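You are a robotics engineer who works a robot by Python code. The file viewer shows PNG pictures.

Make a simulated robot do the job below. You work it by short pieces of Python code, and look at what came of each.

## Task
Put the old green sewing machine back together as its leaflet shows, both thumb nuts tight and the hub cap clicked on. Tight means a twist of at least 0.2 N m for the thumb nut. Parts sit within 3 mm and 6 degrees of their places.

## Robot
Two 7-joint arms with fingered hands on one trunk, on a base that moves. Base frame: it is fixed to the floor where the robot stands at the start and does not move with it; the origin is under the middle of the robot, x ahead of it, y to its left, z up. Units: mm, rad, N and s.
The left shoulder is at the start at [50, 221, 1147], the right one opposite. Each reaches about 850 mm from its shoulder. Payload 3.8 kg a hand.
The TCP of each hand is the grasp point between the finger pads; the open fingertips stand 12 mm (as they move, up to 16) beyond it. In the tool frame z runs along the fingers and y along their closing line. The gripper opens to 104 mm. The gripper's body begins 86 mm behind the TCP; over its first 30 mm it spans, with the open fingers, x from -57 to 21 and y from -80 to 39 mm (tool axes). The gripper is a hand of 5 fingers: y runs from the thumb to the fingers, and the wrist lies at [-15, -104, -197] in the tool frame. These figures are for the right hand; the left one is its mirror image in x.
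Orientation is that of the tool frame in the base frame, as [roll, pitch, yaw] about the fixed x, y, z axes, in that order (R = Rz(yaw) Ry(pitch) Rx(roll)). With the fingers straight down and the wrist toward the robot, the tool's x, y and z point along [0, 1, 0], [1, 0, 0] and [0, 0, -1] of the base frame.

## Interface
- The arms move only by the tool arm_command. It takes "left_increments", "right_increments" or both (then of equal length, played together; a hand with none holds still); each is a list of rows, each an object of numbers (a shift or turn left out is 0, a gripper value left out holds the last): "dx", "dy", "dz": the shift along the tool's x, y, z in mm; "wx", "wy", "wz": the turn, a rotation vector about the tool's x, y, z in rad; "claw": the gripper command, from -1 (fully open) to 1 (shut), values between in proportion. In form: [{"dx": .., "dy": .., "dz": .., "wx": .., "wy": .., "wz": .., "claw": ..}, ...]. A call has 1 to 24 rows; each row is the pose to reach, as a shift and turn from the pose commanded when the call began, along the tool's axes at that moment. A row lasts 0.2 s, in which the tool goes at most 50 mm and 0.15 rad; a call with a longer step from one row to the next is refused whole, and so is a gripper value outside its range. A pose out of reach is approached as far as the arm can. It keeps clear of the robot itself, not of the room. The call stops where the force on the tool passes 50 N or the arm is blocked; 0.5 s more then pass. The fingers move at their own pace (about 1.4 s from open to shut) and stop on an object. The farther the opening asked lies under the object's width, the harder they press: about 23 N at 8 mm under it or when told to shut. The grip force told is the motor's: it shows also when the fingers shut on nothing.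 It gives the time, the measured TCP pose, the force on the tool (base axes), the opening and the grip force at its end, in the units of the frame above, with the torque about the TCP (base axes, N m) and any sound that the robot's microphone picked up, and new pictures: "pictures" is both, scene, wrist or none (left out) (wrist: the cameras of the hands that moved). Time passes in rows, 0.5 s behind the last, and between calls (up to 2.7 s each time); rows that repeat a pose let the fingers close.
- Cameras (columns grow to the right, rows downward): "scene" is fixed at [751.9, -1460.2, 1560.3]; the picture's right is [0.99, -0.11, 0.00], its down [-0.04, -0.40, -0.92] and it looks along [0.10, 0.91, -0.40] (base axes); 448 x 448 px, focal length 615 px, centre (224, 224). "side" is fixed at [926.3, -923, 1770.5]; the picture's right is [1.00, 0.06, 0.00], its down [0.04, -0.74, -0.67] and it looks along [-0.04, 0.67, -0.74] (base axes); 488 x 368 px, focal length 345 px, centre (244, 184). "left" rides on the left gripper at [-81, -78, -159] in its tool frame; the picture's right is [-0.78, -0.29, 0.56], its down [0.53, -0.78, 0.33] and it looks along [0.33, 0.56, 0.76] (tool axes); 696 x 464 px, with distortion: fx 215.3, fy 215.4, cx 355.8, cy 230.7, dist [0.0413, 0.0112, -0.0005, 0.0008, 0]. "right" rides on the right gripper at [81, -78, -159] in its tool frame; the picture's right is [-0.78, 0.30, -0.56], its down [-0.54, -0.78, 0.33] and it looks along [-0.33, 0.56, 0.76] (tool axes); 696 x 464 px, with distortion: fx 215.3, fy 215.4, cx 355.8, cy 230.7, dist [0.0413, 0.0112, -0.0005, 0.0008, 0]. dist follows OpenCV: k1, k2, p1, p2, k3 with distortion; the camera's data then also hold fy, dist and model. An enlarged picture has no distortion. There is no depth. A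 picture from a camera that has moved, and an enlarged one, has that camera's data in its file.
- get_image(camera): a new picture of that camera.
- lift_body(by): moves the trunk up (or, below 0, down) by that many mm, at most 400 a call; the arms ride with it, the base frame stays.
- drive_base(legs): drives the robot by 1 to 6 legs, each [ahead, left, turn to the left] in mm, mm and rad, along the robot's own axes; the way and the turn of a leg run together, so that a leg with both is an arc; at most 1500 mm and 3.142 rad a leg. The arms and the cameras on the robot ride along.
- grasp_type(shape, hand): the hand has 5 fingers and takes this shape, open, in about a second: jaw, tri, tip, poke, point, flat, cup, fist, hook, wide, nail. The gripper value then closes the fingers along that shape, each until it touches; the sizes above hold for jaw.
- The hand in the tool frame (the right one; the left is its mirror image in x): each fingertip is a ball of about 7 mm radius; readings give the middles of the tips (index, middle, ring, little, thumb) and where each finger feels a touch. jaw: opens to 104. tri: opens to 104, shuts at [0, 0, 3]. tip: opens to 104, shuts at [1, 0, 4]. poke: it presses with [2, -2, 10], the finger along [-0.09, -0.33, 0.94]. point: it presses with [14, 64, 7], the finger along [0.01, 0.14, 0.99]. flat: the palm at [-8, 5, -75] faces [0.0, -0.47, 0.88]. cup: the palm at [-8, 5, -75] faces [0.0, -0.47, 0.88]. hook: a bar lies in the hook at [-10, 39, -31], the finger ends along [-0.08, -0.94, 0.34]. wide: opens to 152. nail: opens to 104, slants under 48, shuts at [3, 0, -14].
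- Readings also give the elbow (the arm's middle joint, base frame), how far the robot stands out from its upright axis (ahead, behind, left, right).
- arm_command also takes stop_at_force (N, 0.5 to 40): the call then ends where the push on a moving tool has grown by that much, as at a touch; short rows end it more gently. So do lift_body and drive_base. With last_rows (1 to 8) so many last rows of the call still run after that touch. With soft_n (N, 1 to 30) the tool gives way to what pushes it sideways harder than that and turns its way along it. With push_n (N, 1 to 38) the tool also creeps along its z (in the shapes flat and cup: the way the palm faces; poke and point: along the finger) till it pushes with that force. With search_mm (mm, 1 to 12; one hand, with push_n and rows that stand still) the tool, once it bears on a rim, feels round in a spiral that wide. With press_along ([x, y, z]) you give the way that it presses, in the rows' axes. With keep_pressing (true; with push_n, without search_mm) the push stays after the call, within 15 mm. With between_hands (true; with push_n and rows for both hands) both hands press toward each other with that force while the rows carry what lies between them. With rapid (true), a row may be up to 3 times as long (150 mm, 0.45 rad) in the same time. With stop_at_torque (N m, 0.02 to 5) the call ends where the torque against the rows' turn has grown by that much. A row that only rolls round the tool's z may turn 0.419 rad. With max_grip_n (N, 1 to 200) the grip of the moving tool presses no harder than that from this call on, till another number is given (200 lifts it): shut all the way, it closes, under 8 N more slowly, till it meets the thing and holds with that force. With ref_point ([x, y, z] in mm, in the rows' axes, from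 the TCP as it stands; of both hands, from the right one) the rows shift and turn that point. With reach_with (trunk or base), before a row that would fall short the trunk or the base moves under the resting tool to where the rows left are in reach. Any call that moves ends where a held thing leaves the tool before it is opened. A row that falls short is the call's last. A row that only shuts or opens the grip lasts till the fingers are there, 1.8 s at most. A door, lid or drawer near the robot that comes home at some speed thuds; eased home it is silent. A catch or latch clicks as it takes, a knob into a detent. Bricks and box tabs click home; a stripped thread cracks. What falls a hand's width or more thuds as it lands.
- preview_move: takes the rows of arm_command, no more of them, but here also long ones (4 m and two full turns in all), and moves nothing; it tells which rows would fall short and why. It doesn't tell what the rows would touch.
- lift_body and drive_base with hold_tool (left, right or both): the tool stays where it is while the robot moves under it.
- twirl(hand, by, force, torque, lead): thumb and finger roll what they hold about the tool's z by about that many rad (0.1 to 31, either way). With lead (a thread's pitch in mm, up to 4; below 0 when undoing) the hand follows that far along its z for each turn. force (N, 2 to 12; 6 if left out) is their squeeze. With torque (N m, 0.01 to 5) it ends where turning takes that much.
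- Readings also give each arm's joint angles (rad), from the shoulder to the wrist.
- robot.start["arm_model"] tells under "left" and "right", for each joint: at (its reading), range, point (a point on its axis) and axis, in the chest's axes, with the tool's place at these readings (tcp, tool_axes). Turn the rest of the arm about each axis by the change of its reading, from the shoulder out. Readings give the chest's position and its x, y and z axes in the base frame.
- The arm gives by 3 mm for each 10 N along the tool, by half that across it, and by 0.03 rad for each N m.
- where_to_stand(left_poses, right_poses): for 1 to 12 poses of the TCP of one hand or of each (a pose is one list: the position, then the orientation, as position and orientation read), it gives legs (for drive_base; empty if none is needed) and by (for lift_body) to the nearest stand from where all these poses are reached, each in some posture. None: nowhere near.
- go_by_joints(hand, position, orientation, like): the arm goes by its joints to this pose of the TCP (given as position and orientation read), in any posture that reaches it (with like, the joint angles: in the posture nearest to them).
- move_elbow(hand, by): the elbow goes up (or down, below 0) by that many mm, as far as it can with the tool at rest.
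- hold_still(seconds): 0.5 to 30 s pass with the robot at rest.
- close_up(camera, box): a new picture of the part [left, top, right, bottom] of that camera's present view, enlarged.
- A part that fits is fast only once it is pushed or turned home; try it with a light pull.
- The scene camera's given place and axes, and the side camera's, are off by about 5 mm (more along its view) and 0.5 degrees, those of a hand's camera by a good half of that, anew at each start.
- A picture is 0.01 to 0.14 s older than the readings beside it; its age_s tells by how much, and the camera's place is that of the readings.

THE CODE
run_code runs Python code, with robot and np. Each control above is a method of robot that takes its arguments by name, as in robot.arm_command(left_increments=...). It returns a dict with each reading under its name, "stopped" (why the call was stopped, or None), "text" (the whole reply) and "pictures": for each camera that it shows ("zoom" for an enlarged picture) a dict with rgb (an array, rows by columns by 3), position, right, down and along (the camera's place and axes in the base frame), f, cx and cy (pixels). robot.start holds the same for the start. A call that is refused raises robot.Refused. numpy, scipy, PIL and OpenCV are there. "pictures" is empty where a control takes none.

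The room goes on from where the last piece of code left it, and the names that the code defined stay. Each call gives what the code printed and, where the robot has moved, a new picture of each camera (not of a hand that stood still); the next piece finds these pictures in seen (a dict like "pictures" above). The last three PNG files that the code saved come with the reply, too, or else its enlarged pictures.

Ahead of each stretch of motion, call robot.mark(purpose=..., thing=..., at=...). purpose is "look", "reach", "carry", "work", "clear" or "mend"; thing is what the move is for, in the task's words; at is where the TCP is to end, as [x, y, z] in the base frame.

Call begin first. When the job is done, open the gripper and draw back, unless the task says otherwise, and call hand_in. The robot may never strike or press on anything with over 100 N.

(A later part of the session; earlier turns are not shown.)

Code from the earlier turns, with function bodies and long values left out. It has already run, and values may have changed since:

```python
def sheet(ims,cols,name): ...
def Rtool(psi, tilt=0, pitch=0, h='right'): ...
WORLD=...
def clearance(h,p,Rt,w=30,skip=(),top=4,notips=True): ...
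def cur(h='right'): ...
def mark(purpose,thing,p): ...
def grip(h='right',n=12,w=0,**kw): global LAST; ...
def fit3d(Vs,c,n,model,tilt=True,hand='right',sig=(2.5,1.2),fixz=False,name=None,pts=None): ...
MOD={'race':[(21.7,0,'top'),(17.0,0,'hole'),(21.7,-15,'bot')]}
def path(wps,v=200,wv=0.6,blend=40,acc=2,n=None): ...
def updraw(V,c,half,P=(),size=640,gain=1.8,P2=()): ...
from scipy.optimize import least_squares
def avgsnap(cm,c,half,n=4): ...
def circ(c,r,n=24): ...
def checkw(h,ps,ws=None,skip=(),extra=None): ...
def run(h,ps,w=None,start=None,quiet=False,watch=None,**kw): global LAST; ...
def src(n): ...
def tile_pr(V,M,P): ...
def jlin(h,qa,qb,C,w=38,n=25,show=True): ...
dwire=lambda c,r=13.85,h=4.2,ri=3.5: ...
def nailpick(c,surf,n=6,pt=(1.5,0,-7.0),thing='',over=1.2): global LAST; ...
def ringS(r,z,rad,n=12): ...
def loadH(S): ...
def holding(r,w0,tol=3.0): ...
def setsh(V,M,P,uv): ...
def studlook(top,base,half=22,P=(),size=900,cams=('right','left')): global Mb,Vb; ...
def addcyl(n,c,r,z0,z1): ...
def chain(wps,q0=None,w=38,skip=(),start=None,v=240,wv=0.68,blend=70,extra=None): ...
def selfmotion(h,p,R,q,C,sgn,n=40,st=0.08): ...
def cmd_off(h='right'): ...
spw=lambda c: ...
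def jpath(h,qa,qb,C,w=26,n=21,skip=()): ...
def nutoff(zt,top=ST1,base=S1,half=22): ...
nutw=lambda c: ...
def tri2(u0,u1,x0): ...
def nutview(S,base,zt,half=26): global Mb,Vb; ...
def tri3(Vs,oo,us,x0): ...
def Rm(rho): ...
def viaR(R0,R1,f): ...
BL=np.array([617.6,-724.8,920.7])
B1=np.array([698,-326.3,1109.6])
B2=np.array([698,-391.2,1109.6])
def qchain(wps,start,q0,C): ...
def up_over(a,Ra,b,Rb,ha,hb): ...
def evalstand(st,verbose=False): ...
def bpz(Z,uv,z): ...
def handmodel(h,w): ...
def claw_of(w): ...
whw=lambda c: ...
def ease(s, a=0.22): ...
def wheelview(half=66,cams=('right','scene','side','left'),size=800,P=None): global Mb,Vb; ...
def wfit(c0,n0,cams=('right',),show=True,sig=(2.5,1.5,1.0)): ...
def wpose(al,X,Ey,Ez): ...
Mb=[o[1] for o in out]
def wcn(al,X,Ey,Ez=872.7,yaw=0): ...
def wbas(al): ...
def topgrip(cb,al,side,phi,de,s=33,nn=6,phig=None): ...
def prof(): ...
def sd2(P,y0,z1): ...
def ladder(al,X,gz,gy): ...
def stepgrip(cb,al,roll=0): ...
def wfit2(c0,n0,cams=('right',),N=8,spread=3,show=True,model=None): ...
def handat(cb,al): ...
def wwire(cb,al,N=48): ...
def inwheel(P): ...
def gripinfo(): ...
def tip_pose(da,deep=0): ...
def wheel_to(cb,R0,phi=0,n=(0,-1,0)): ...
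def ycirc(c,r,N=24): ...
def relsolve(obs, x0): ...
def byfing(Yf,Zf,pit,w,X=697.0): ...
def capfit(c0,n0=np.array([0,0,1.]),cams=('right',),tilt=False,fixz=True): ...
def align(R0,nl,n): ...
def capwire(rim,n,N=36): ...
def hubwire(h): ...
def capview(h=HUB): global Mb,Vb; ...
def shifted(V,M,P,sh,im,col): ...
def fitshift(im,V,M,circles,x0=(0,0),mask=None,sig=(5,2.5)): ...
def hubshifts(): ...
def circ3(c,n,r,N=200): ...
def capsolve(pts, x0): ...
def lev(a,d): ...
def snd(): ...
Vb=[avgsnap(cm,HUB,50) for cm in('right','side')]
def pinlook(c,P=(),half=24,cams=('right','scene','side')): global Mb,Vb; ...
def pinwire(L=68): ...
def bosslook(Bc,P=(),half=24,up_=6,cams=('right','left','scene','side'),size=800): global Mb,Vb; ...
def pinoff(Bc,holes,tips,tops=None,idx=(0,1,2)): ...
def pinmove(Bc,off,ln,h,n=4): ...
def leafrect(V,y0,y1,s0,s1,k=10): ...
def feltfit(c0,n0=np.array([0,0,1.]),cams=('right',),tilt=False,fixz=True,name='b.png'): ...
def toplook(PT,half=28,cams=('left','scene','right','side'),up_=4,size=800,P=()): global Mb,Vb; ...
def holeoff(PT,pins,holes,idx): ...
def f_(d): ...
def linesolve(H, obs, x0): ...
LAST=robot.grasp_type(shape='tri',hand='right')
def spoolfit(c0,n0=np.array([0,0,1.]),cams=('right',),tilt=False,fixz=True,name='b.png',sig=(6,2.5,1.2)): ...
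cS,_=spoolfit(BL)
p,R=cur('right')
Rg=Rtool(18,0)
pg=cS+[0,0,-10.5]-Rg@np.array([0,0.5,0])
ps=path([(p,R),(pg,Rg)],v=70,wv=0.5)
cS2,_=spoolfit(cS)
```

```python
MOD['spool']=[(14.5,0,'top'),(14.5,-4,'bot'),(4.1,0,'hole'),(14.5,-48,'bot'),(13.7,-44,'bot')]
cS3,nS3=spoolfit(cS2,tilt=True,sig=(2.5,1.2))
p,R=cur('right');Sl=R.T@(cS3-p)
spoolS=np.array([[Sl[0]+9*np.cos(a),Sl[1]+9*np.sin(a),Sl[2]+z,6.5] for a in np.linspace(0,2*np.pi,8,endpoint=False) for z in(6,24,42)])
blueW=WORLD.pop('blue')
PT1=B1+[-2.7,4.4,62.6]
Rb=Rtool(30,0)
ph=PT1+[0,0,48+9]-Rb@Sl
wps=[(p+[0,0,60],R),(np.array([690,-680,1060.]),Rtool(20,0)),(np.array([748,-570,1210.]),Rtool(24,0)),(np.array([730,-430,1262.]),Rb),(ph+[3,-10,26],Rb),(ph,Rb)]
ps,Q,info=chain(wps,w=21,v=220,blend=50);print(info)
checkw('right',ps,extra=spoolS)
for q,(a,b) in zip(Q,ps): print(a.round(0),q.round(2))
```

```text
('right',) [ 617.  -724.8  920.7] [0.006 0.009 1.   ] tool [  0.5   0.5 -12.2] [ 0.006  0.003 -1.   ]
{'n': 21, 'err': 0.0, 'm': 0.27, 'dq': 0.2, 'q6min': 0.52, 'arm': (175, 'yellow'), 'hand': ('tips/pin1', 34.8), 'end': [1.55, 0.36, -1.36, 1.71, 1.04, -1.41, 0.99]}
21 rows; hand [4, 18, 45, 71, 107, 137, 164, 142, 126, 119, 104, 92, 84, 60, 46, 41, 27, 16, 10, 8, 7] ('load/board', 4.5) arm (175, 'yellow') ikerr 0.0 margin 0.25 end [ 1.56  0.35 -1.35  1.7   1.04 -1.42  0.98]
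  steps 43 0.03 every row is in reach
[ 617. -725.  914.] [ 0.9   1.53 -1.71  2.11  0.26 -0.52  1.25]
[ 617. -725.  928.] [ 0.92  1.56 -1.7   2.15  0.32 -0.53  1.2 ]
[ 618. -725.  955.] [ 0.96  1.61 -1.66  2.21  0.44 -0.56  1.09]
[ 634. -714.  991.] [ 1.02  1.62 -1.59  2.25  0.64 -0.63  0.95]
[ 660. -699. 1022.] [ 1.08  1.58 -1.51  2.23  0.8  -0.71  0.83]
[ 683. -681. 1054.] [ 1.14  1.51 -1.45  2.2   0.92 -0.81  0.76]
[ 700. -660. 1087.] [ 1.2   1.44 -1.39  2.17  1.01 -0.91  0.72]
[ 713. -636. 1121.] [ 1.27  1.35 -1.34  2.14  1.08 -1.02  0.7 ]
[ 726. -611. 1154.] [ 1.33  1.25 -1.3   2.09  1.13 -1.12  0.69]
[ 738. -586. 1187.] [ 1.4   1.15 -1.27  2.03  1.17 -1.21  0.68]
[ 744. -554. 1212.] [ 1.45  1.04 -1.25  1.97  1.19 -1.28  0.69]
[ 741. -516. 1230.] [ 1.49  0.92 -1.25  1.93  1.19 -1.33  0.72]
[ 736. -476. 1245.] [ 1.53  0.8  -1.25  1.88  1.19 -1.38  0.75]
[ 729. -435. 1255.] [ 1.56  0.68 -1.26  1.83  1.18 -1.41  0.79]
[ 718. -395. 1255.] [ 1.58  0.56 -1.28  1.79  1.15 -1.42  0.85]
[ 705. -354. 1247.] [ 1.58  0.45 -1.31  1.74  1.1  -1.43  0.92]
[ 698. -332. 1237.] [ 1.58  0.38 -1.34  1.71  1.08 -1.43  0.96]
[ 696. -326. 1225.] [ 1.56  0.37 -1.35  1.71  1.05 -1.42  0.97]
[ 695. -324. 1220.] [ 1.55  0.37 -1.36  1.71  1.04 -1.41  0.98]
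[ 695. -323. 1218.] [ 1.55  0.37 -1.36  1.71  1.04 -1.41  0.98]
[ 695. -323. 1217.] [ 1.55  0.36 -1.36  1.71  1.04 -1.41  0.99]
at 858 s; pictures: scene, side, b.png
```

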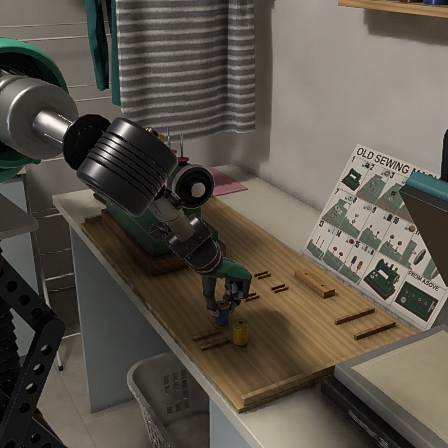

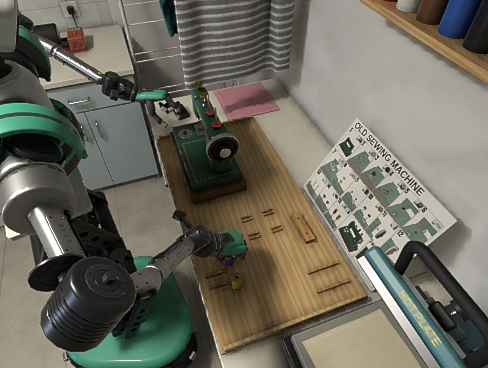

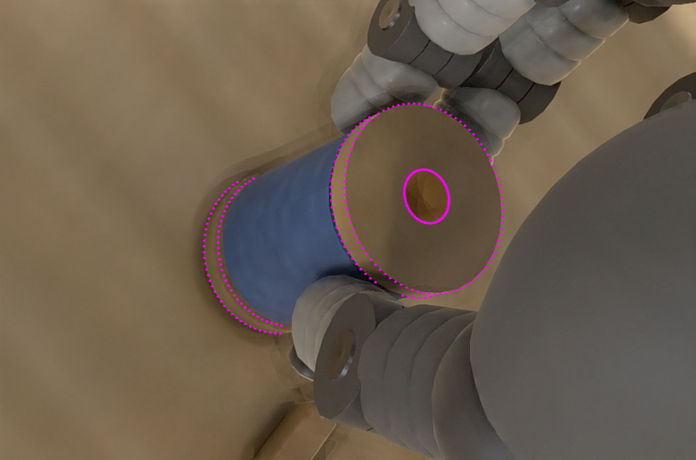

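```python
mark('carry','blue spool',ph)
r=run('right',ps[:2])
p,R=cur('right')
c_,n_=spoolfit(p+R@Sl,tilt=True,fixz=False,sig=(2.5,1.2),name=None)
ok=np.linalg.norm(R.T@(c_-p)-Sl)<2.5 and n_[2]>0.997 and r['right_finger_force']>4
print(ok)
if ok:
    r=run('right',ps[2:],start=ps[1],watch=0.5)
    toplook(PT1,half=36,up_=10)
```

```text
t=859.2 stop=None right p=[ 616.34 -724.25  929.67] ang=(18.05, -0.08, -0.22) F=[ 0.2  0.2 -0.8] M=[-0.02  0.02  0.05] open=20.1 grip=8.2 elbow=[ 346. -968. 1326.] q=[0.927, 1.583, -1.677, 2.178, 0.349, -0.532, 1.168]
   tips [8.2, 16.3, 4.5] [1.0, -20.1, 3.9] {'right_touch': [[6.2, 12.1, 3.6], [-6.8, 12.8, 4.5], None, None, [-1.0, -13.4, 3.7]], "right joints allow a turn about the tool's z of": [2.269, -0.175]}
   lag [ 0.5 -2.4 -0.1]
('right',) [ 617.9 -724.3  939.8] [-0.008  0.013  1.   ] tool [ -0.5   1.5 -10.1] [ 0.016 -0.008 -1.   ]
True
t=863.3 stop=None right p=[ 691.29 -321.77 1217.71] ang=(30.19, 0.01, 0.24) F=[ 0.1 -0.5 -0.8] M=[-0.01  0.01  0.01] open=20.2 grip=7.9 elbow=[ 564. -710. 1362.] q=[1.616, 0.377, -1.417, 1.726, 1.087, -1.372, 1.014]
   tips [7.4, 16.2, 3.5] [1.0, -20.1, 3.9] {'right_touch': [[5.6, 11.9, 4.7], [-7.6, 11.6, 4.2], None, None, [-1.0, -14.4, 3.4]], "right joints allow a turn about the tool's z of": [1.92, -2.094]}
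   lag [ 2.  -2.   1.4]
at 863 s; pictures: scene, right, side, a.png
```

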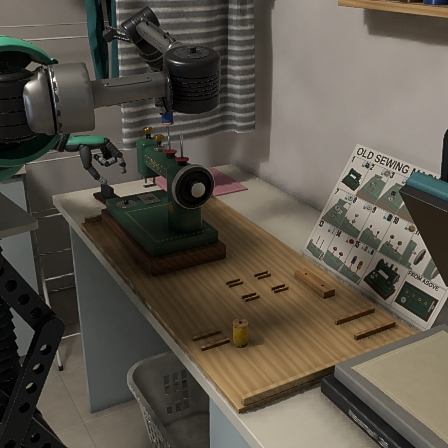

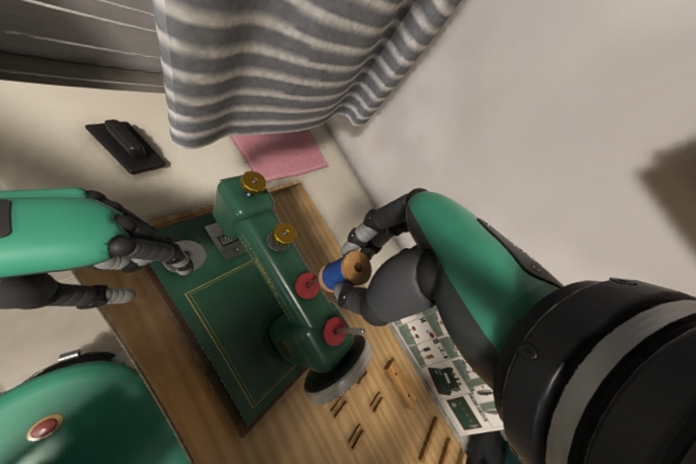

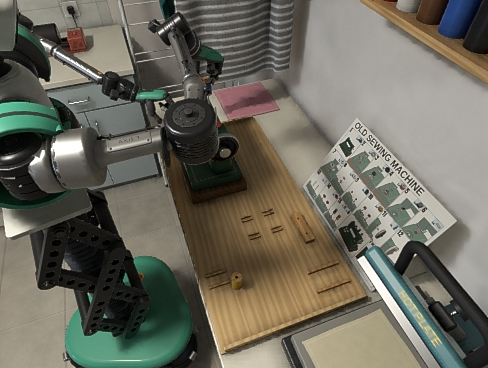

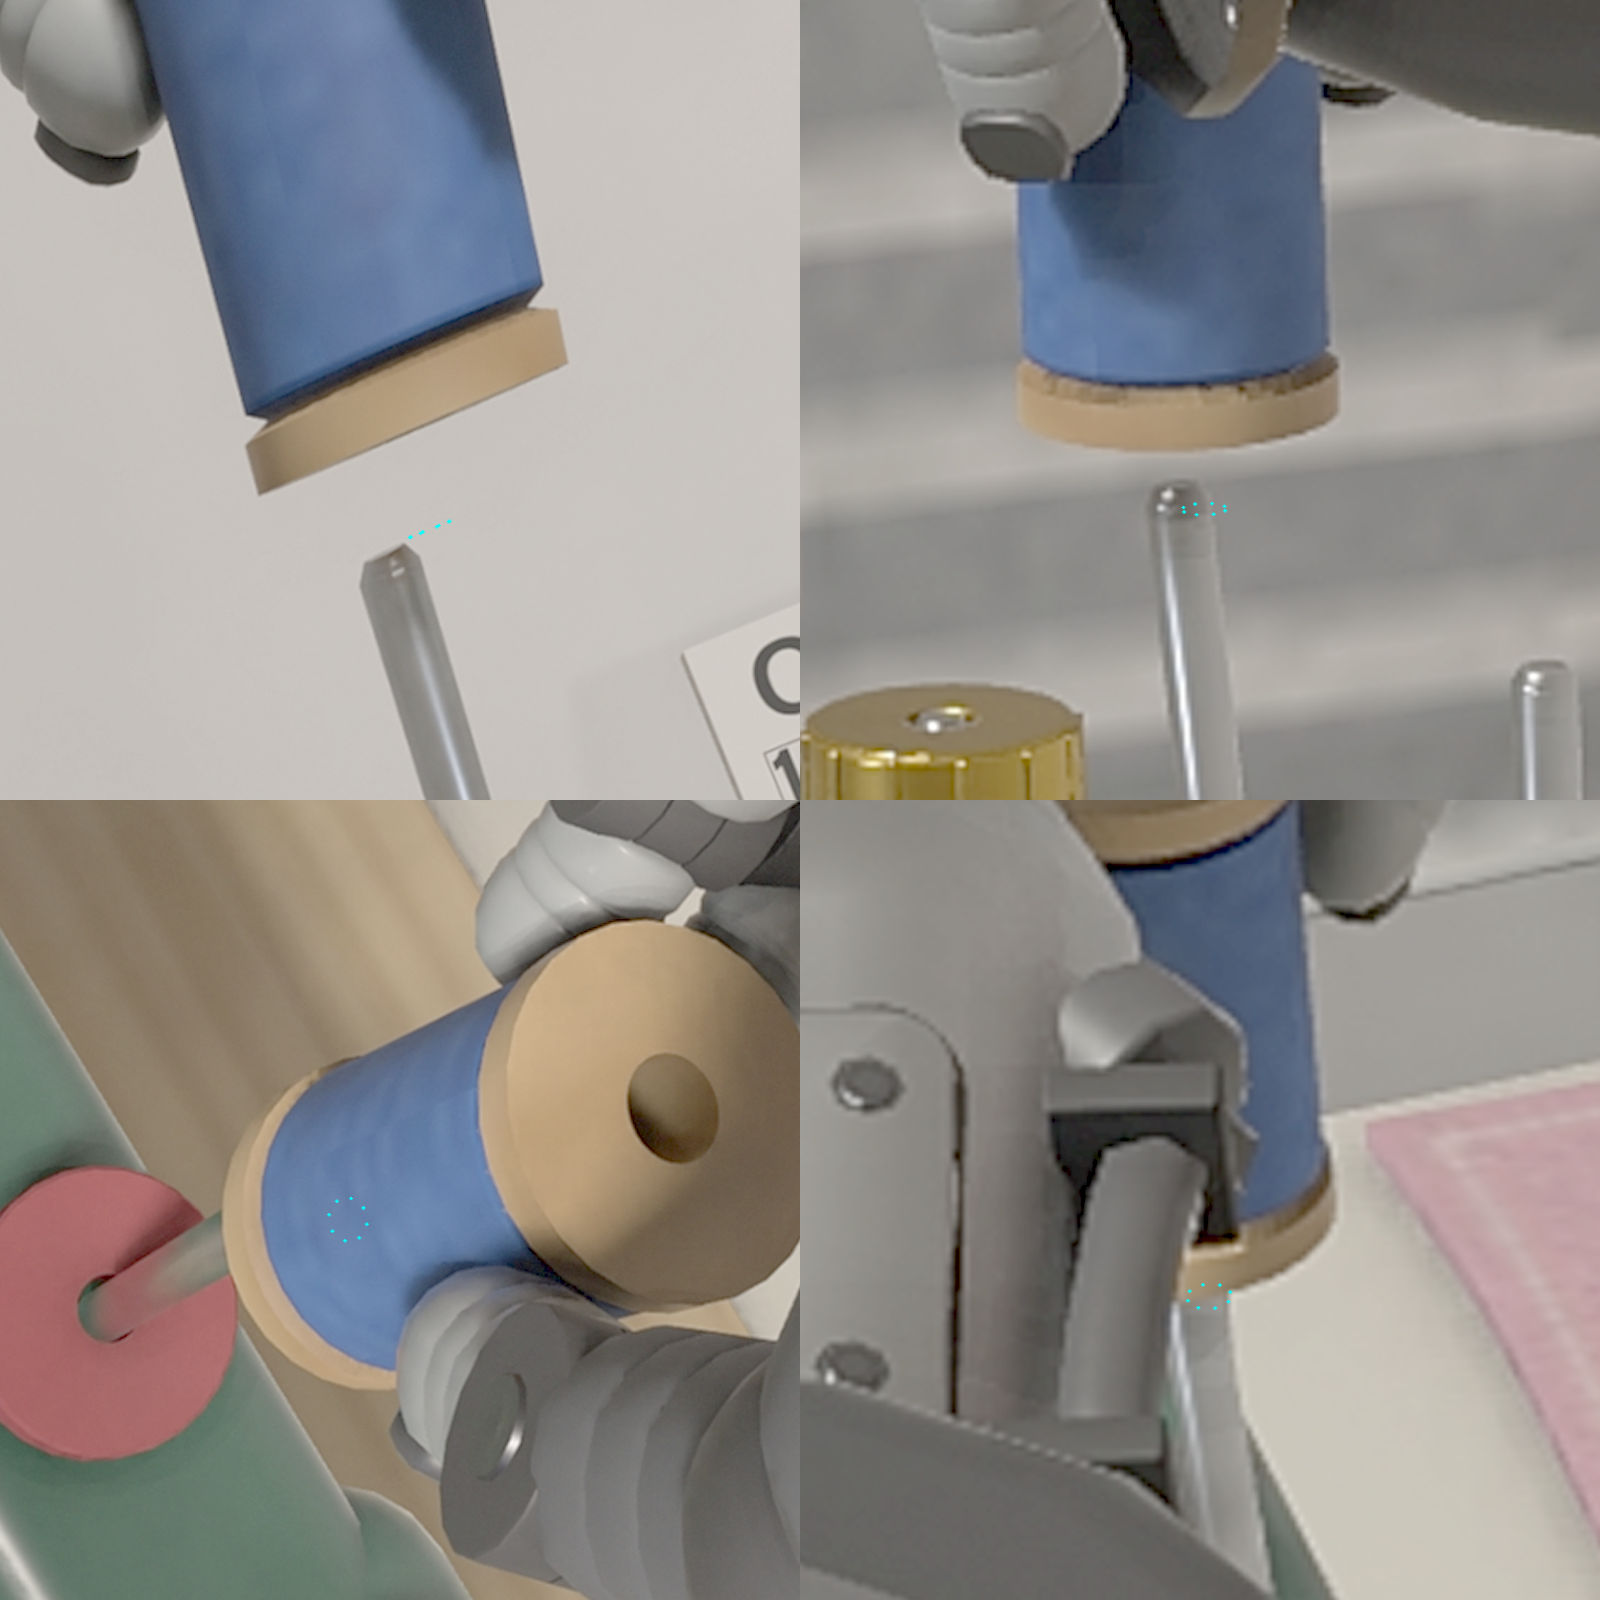

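```python
d=holeoff(PT1,[(385,553),(379,485)],[(413.5,428),(378,409)],(0,1))
def lean(X,obs):
    def f(dv):
        o=[]
        for i,a_,b_ in obs:
            a=tile_pr(Vb[i],Mb[i],X+25*np.array([dv[0],dv[1],1]))-tile_pr(Vb[i],Mb[i],X);b=np.array(b_,float)-a_
            o.append((a[0]*b[1]-a[1]*b[0])/np.linalg.norm(a)/np.linalg.norm(b))
        return o
    s=least_squares(f,[0,0]);print('lean deg',np.degrees(s.x).round(1),s.fun.round(3));return s.x
lean(PT1+d,[(0,(394.5,350.5),(311,0)),(1,(376,350),(371,180))])
lean(PT1-[0,0,20],[(0,(457,798),(391,572)),(1,(411,798),(381,510))])
p,R=cur('right');c_,n_=spoolfit(p+R@Sl,tilt=True,fixz=False,sig=(2.5,1.2),name=None)
c_,n_=spoolfit(p+R@Sl,tilt=True,fixz=False,sig=(2.5,1.2),cams=('left',),name='b.png')
```

```text
hole - pin top [-1.8 -4.4  8.2] [-0.07 -0.09  0.01  0.1 ]
lean deg [0.9 1.1] [ 0. -0.]
lean deg [-2.1  4.8] [0. 0.]
('right',) [ 693.  -321.7 1227.7] [-0.018  0.021  1.   ] tool [ -0.8   1.5 -10. ] [ 0.027 -0.001 -1.   ]
('left',) [ 692.5 -320.6 1229.4] [0.019 0.006 1.   ] tool [  0.4   1.7 -11.6] [-0.004  0.023 -1.   ]
at 863 s; pictures: b.png
```

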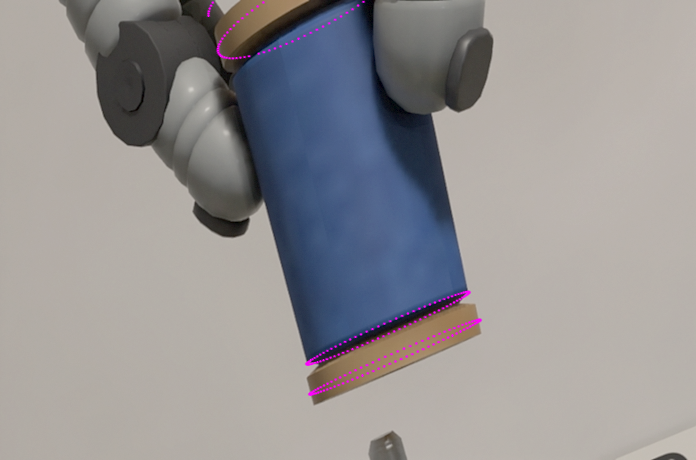

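```python
p,R=cur('right');dd=np.array([1.1,4.4,-5.2])
mark('carry','blue spool',p+dd)
r=run('right',[(p+dd*[0.7,0.7,0.4],R),(p+dd,R)],stop_at_force=2)
print((cur('right')[0]-p).round(1))
toplook(PT1,half=26,up_=4,cams=('left','scene'))
```

```text
t=864.1 stop=None right p=[ 694.61 -316.11 1213.48] ang=(30.08, -0.01, 0.23) F=[-0.8 -0.5 -0.1] M=[ 0.02 -0.02 -0.01] open=20.2 grip=7.2 elbow=[ 566. -706. 1359.] q=[1.609, 0.361, -1.424, 1.707, 1.077, -1.363, 1.014]
   tips [7.4, 16.2, 3.5] [1.0, -20.1, 3.9] {'right_touch': [[5.6, 11.9, 3.8], [-8.6, 11.6, 3.6], None, None, [-0.5, -14.4, 2.8]], "right joints allow a turn about the tool's z of": [1.92, -2.094]}
   lag [-0.4 -3.1  0.5]
[ 3.3  5.7 -4.2]
at 864 s; pictures: scene, right, side, a.png
```

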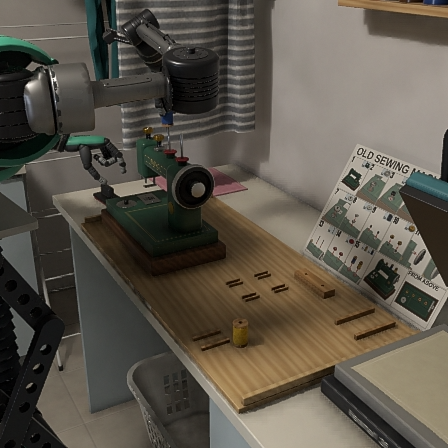

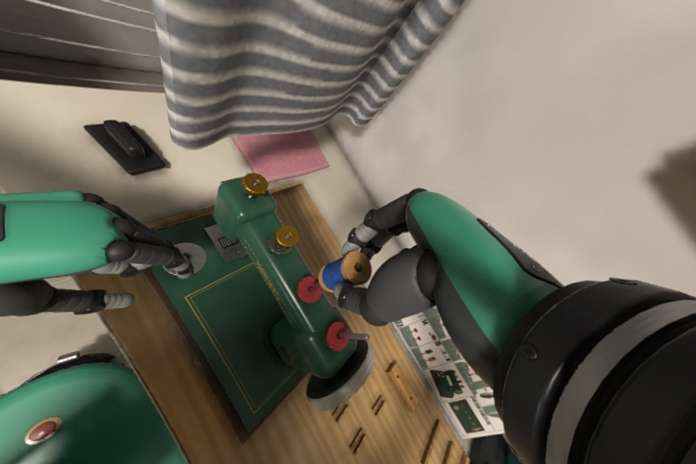

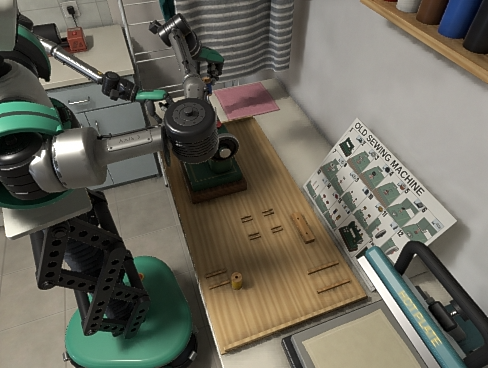

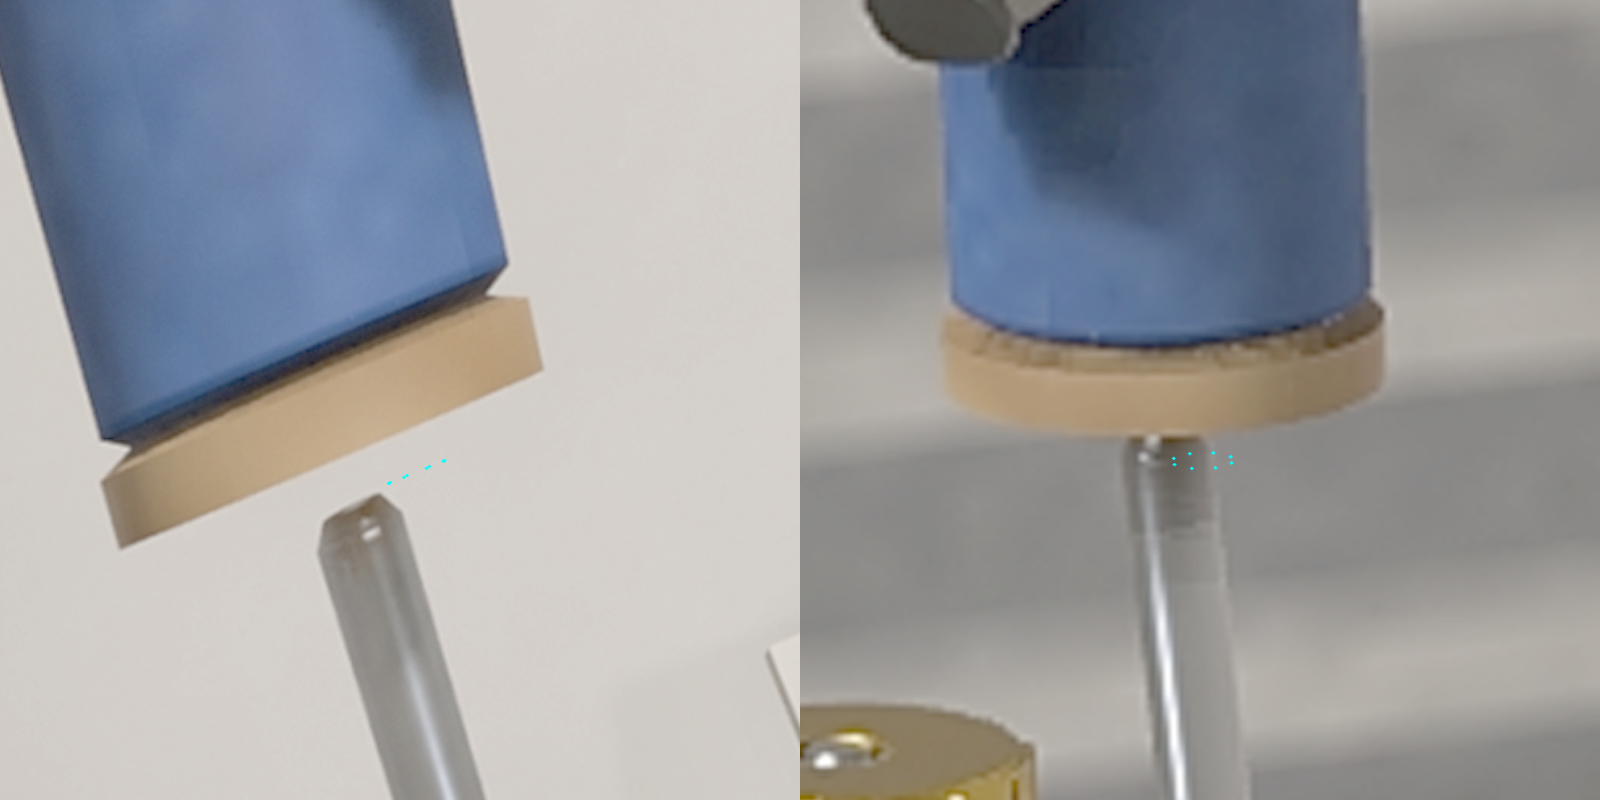

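```python
d=holeoff(PT1,[(352.5,505),(366,430)],[(332.5,459.5),(364.5,381)],(0,1))
p,R=cur('right');dd=-d*[1,1,0]+[0.4,0.3,0]*np.array(1.0);print(dd)
if np.linalg.norm(d[:2])<1.6:
    mark('carry','blue spool',p+dd+[0,0,-13])
    r=run('right',[(p+dd+[0.15*max(0,z-6),-0.2*max(0,z-6),-z],R) for z in(1,3,6,9.5,13)],stop_at_force=2.0)
    print((cur('right')[0]-p).round(1))
    toplook(B1+[0,0,40],half=48,up_=0,cams=('left','scene'),P=np.concatenate([circ(B1+[0,0,z],3,10)[0] for z in(3.6,)]))
```

```text
hole - pin top [0.3 0.6 2.9] [-0.1  -0.13  0.01  0.15]
[ 0.1 -0.3  0. ]
t=865.5 stop=None right p=[ 695.14 -319.59 1199.3 ] ang=(30.1, -0.07, 0.31) F=[0.3 0.2 0.8] M=[ 0.01 -0.02  0.04] open=20.2 grip=7.0 elbow=[ 567. -710. 1354.] q=[1.587, 0.372, -1.438, 1.719, 1.054, -1.346, 1.023]
   tips [7.4, 16.2, 3.5] [1.0, -20.1, 3.9] {'right_touch': [[5.8, 11.6, 4.1], [-8.2, 11.5, 4.3], None, None, [-1.1, -13.9, 3.4]], "right joints allow a turn about the tool's z of": [1.92, -2.094]}
   lag [-0.2 -1.4  1.7]
[  0.5  -3.5 -14.2]
at 866 s; pictures: scene, right, side, a.png
```

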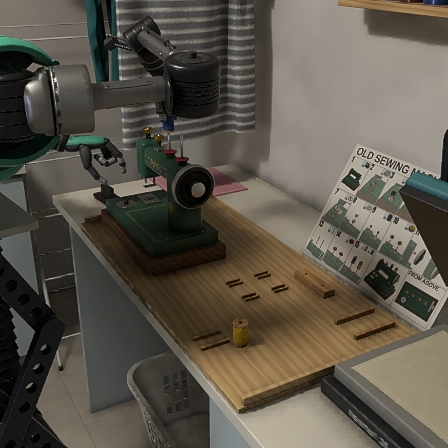

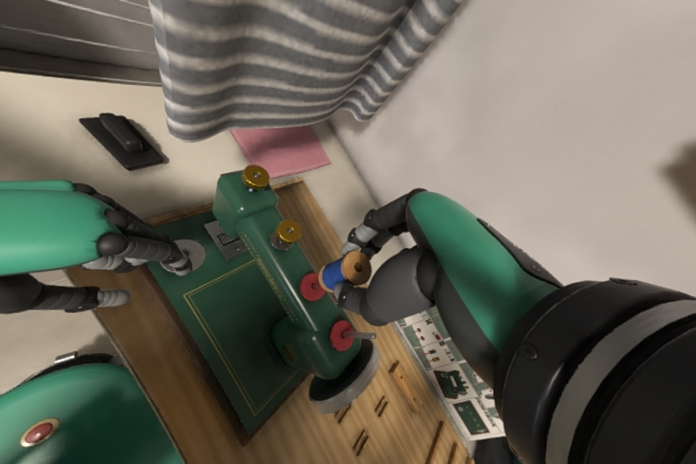

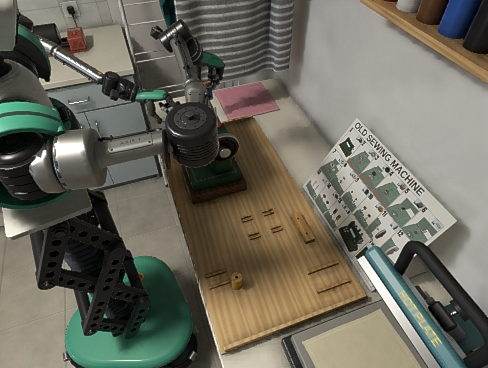

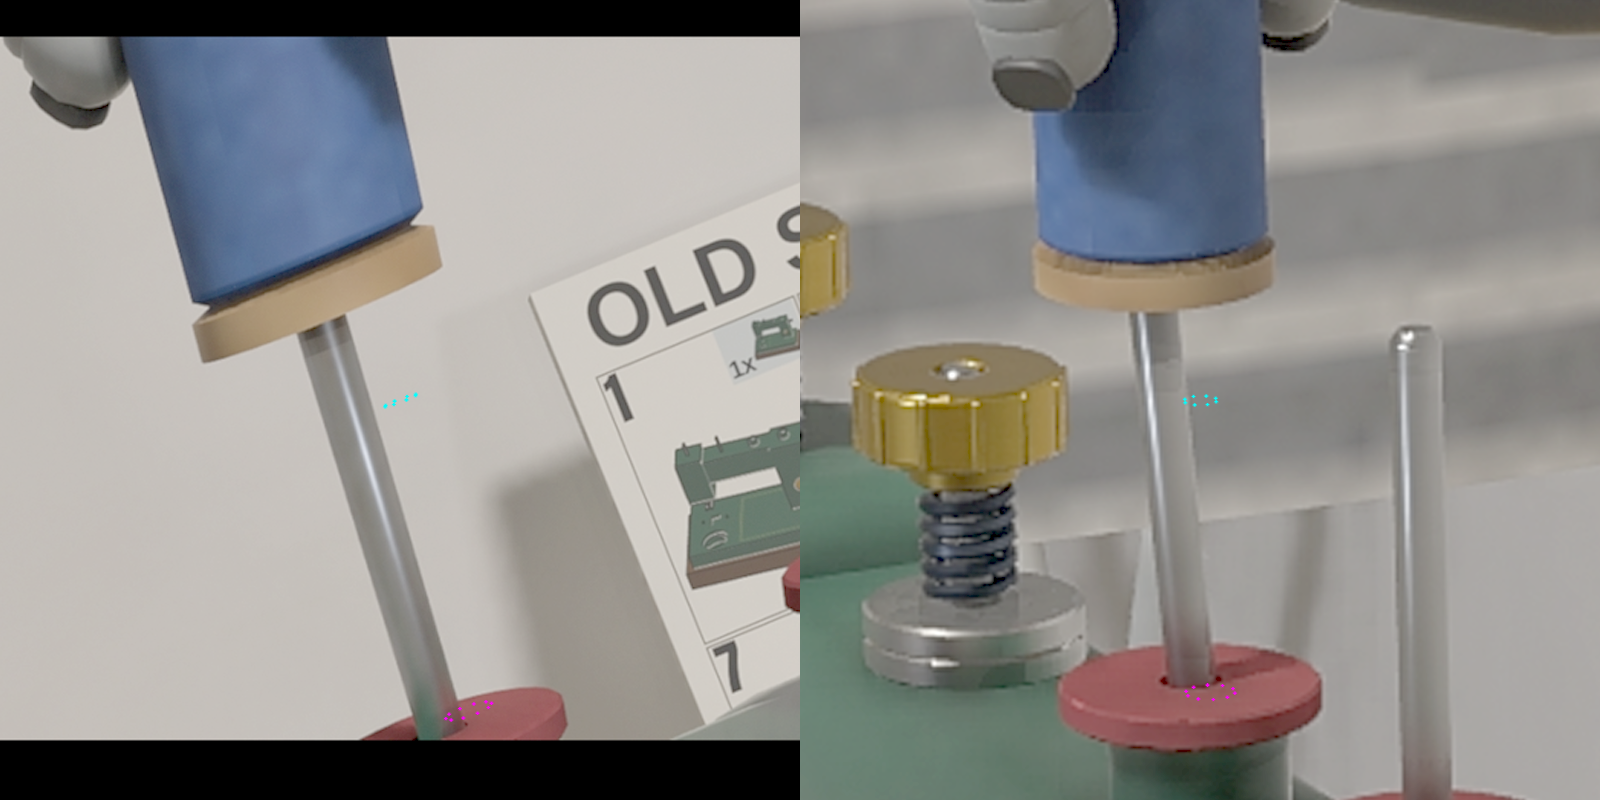

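```python
toplook(B1+[0,0,25],half=50,up_=0,cams=('left','scene'),P=np.concatenate([circ(B1+[0,0,z],11,24)[0] for z in(0,-11)]))
c=B1+[0,0,25];Vb=[avgsnap(cm,c,75) for cm in('left','scene')]
out=[updraw(V,c,50,P=np.concatenate([circ(B1+[0,0,z],11,24)[0] for z in(0,-11)]),P2=circ(B1+[0,0,52],14.5,24)[0],size=800,gain=2.2) for V in Vb];Mb=[o[1] for o in out];sheet([o[0] for o in out],2,'a.png')
```

```text
at 866 s; pictures: a.png
```

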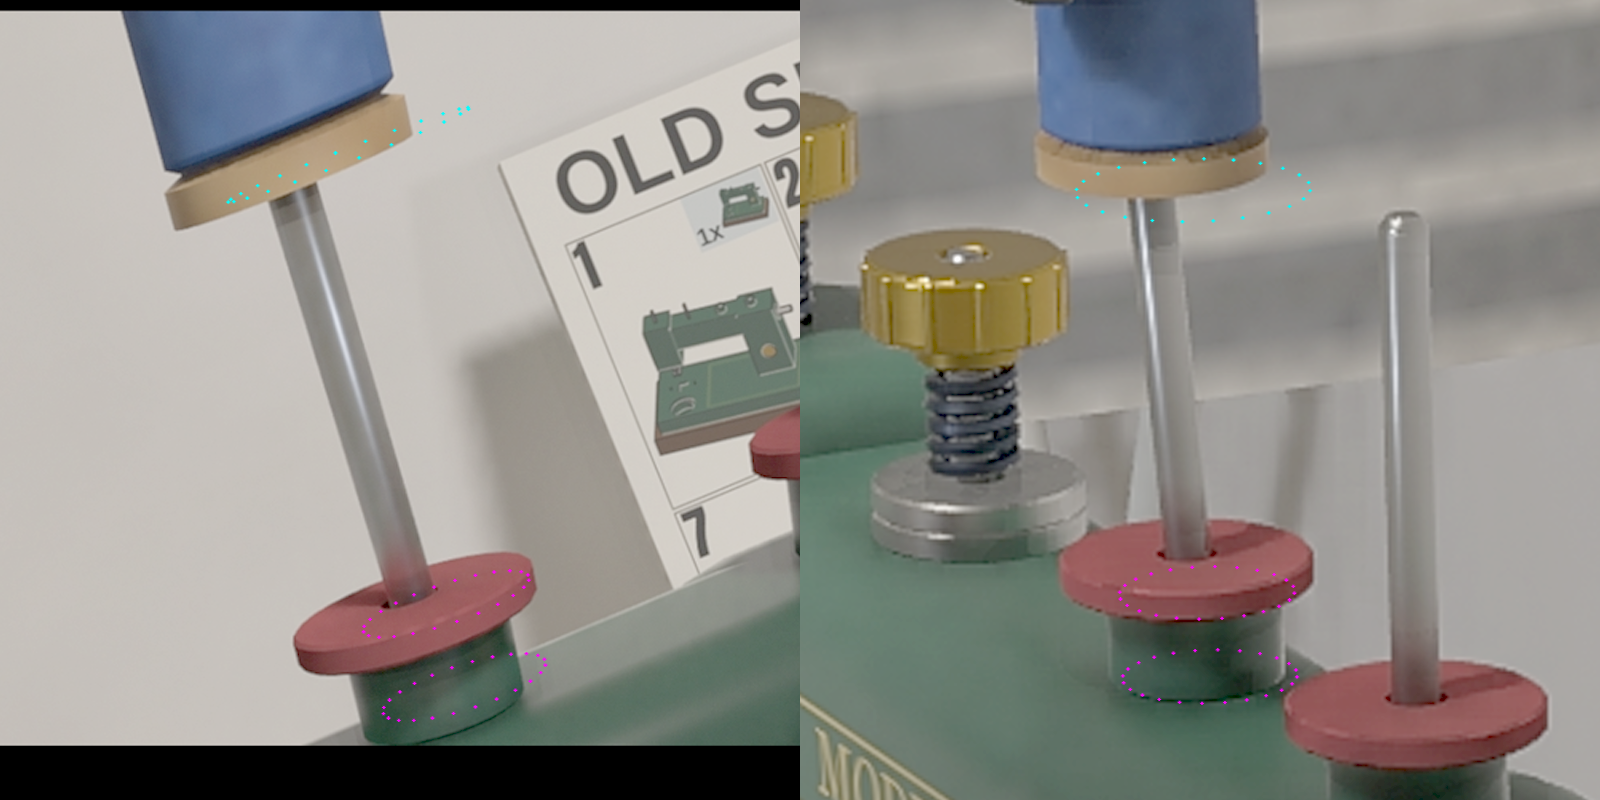

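```python
A=B1+[0,0,-12]
x,res=relsolve([(Vb[0],Mb[0],A,(443.5,706),(294,181.5)),(Vb[1],Mb[1],A,(396,676),(352,170))],B1+[0,0,52]);print(x-B1,res)
xf,res=relsolve([(Vb[0],Mb[0],A,(443.5,706),(414,603)),(Vb[1],Mb[1],A,(396,676),(386.5,557))],B1+[0,0,4]);print('felt',xf-B1,res)
lean(B1+[0,0,20],[(0,(409,596),(294,194)),(1,(387,550),(352,200))])
lean(B2+[0,0,20],[(0,(409,596),(294,194)),(1,(616,698),(604,230))])
```

```text
[-1.5  4.7 52.2] [-0.21 -0.28  0.    0.41]
felt [-0.3  1.3  2.7] [-0.37 -0.55 -0.11  0.66]
lean deg [-2.   4.6] [-0. -0.]
lean deg [4.4 9.3] [0. 0.]
at 866 s; pictures: none, as the robot has not moved
```

```python
p,R=cur('right');dd=np.array([1.7,-5.3,0])
mark('carry','blue spool',p+dd+[0,0,-24])
r=run('right',[(p+dd*f+[0,0,-z],R) for f,z in((0.15,4),(0.35,8),(0.55,12),(0.75,16),(0.92,20),(1,24))],stop_at_force=3.5)
print((cur('right')[0]-p).round(1))
def standlook(Bc,h=25,half=50,cams=('left','scene'),hs=None):
    global Vb,Mb
    c=Bc+[0,0,h];Vb=[avgsnap(cm,c,half*1.5) for cm in cams]
    out=[updraw(V,c,half,P=np.concatenate([circ(Bc+[0,0,z],11,24)[0] for z in(-12,)]),P2=circ(Bc+[0,0,hs],14.5,24)[0] if hs else (),size=800,gain=2.2) for V in Vb];Mb=[o[1] for o in out];sheet([o[0] for o in out],2,'a.png')
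standlook(B1,h=20,half=45,hs=28)
```

```text
t=867.2 stop=None right p=[ 695.5  -324.33 1175.17] ang=(30.19, -0.11, 0.33) F=[ 0.2  0.8 -0.8] M=[-0.02 -0.04 -0.01] open=20.2 grip=7.4 elbow=[ 565. -717. 1339.] q=[1.545, 0.398, -1.461, 1.742, 1.011, -1.314, 1.033]
   tips [7.4, 16.2, 3.5] [1.0, -20.1, 3.9] {'right_touch': [[6.1, 12.0, 4.8], [-8.5, 11.6, 3.9], None, None, [-0.7, -13.6, 3.2]], "right joints allow a turn about the tool's z of": [1.92, -2.269]}
   lag [ 1.2 -2.   1.8]
[  0.4  -4.7 -24.1]
at 867 s; pictures: scene, right, side, a.png
```

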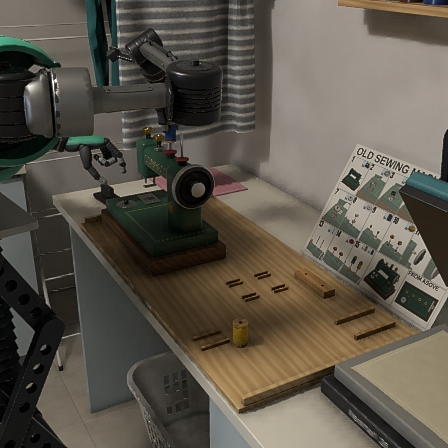

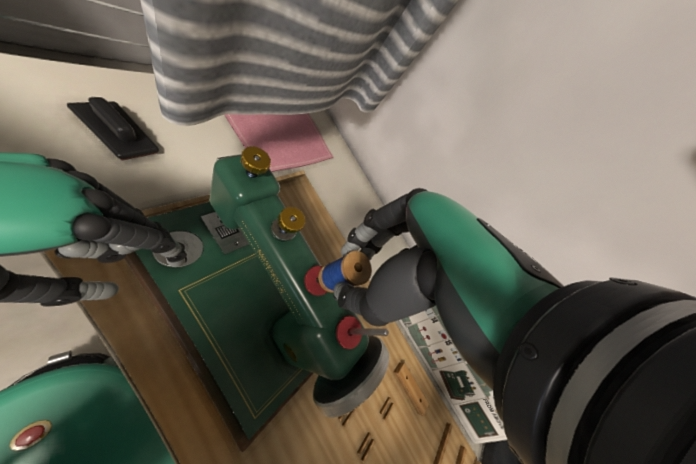

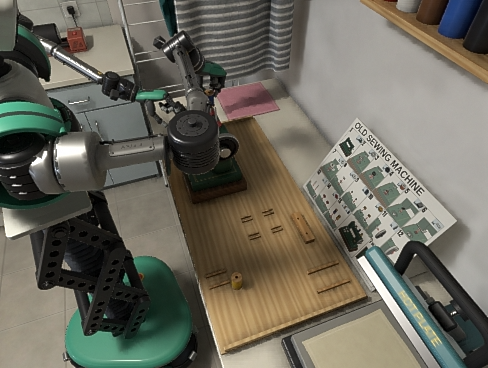

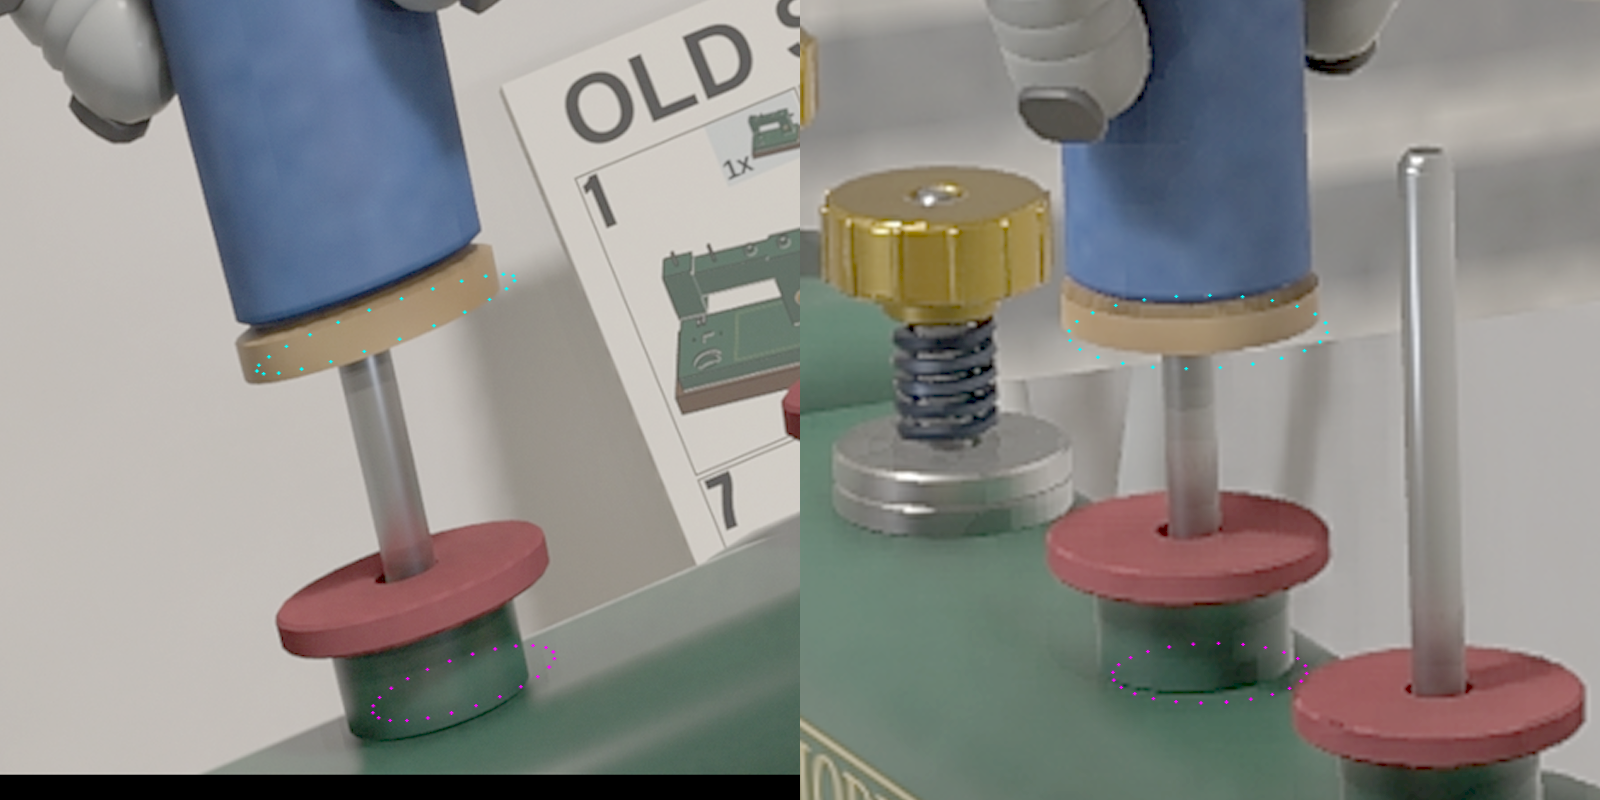

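```python
A=B1+[0,0,-12]
x,res=relsolve([(Vb[0],Mb[0],A,(438.5,700),(372,331)),(Vb[1],Mb[1],A,(395.5,662),(390,321))],B1+[0,0,28]);print(x-B1,res)
lean(B1+[0,0,10],[(0,(409,572),(365,360)),(1,(395,530),(389,360))])
lean(B1+[0,0,30],[(0,(359,276),(299,10)),(1,(389,280),(385.5,150))])
```

```text
[ 0.  -1.6 28.4] [ 0.03  0.05  0.   -0.06]
lean deg [-0.3 -0.6] [ 0. -0.]
lean deg [0.5 0.2] [-0.  0.]
at 867 s; pictures: none, as the robot has not moved
```

```python
p,R=cur('right');dd=np.array([0.0,1.1,0])
mark('carry','blue spool',p+dd+[0,0,-25])
r=run('right',[(p+dd*f+[0,0,-z],R) for f,z in((0.3,4.5),(0.6,9),(0.9,13.5),(1,18),(1,21),(1,23),(1,24.5),(1,25.5),(1,26.5))],stop_at_force=2.2)
print((cur('right')[0]-p).round(1))
standlook(B1,h=28,half=48,hs=3.6)
```

```text
t=869.4 stop=None right p=[ 695.8  -323.06 1148.68] ang=(30.14, -0.03, 0.26) F=[ 0.6 -0.1  1.2] M=[ 0.   -0.02 -0.01] open=20.2 grip=7.8 elbow=[ 564. -719. 1332.] q=[1.515, 0.398, -1.506, 1.742, 0.967, -1.271, 1.061]
   tips [7.4, 16.2, 3.5] [1.0, -20.1, 3.9] {'right_touch': [[5.9, 12.5, 4.0], [-8.1, 12.3, 3.7], None, None, [-0.5, -14.4, 2.8]], "right joints allow a turn about the tool's z of": [2.094, -2.269]}
   lag [ 1.1 -2.3  1.5]
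[  0.3   1.3 -26.5]
at 869 s; pictures: scene, right, side, a.png
```

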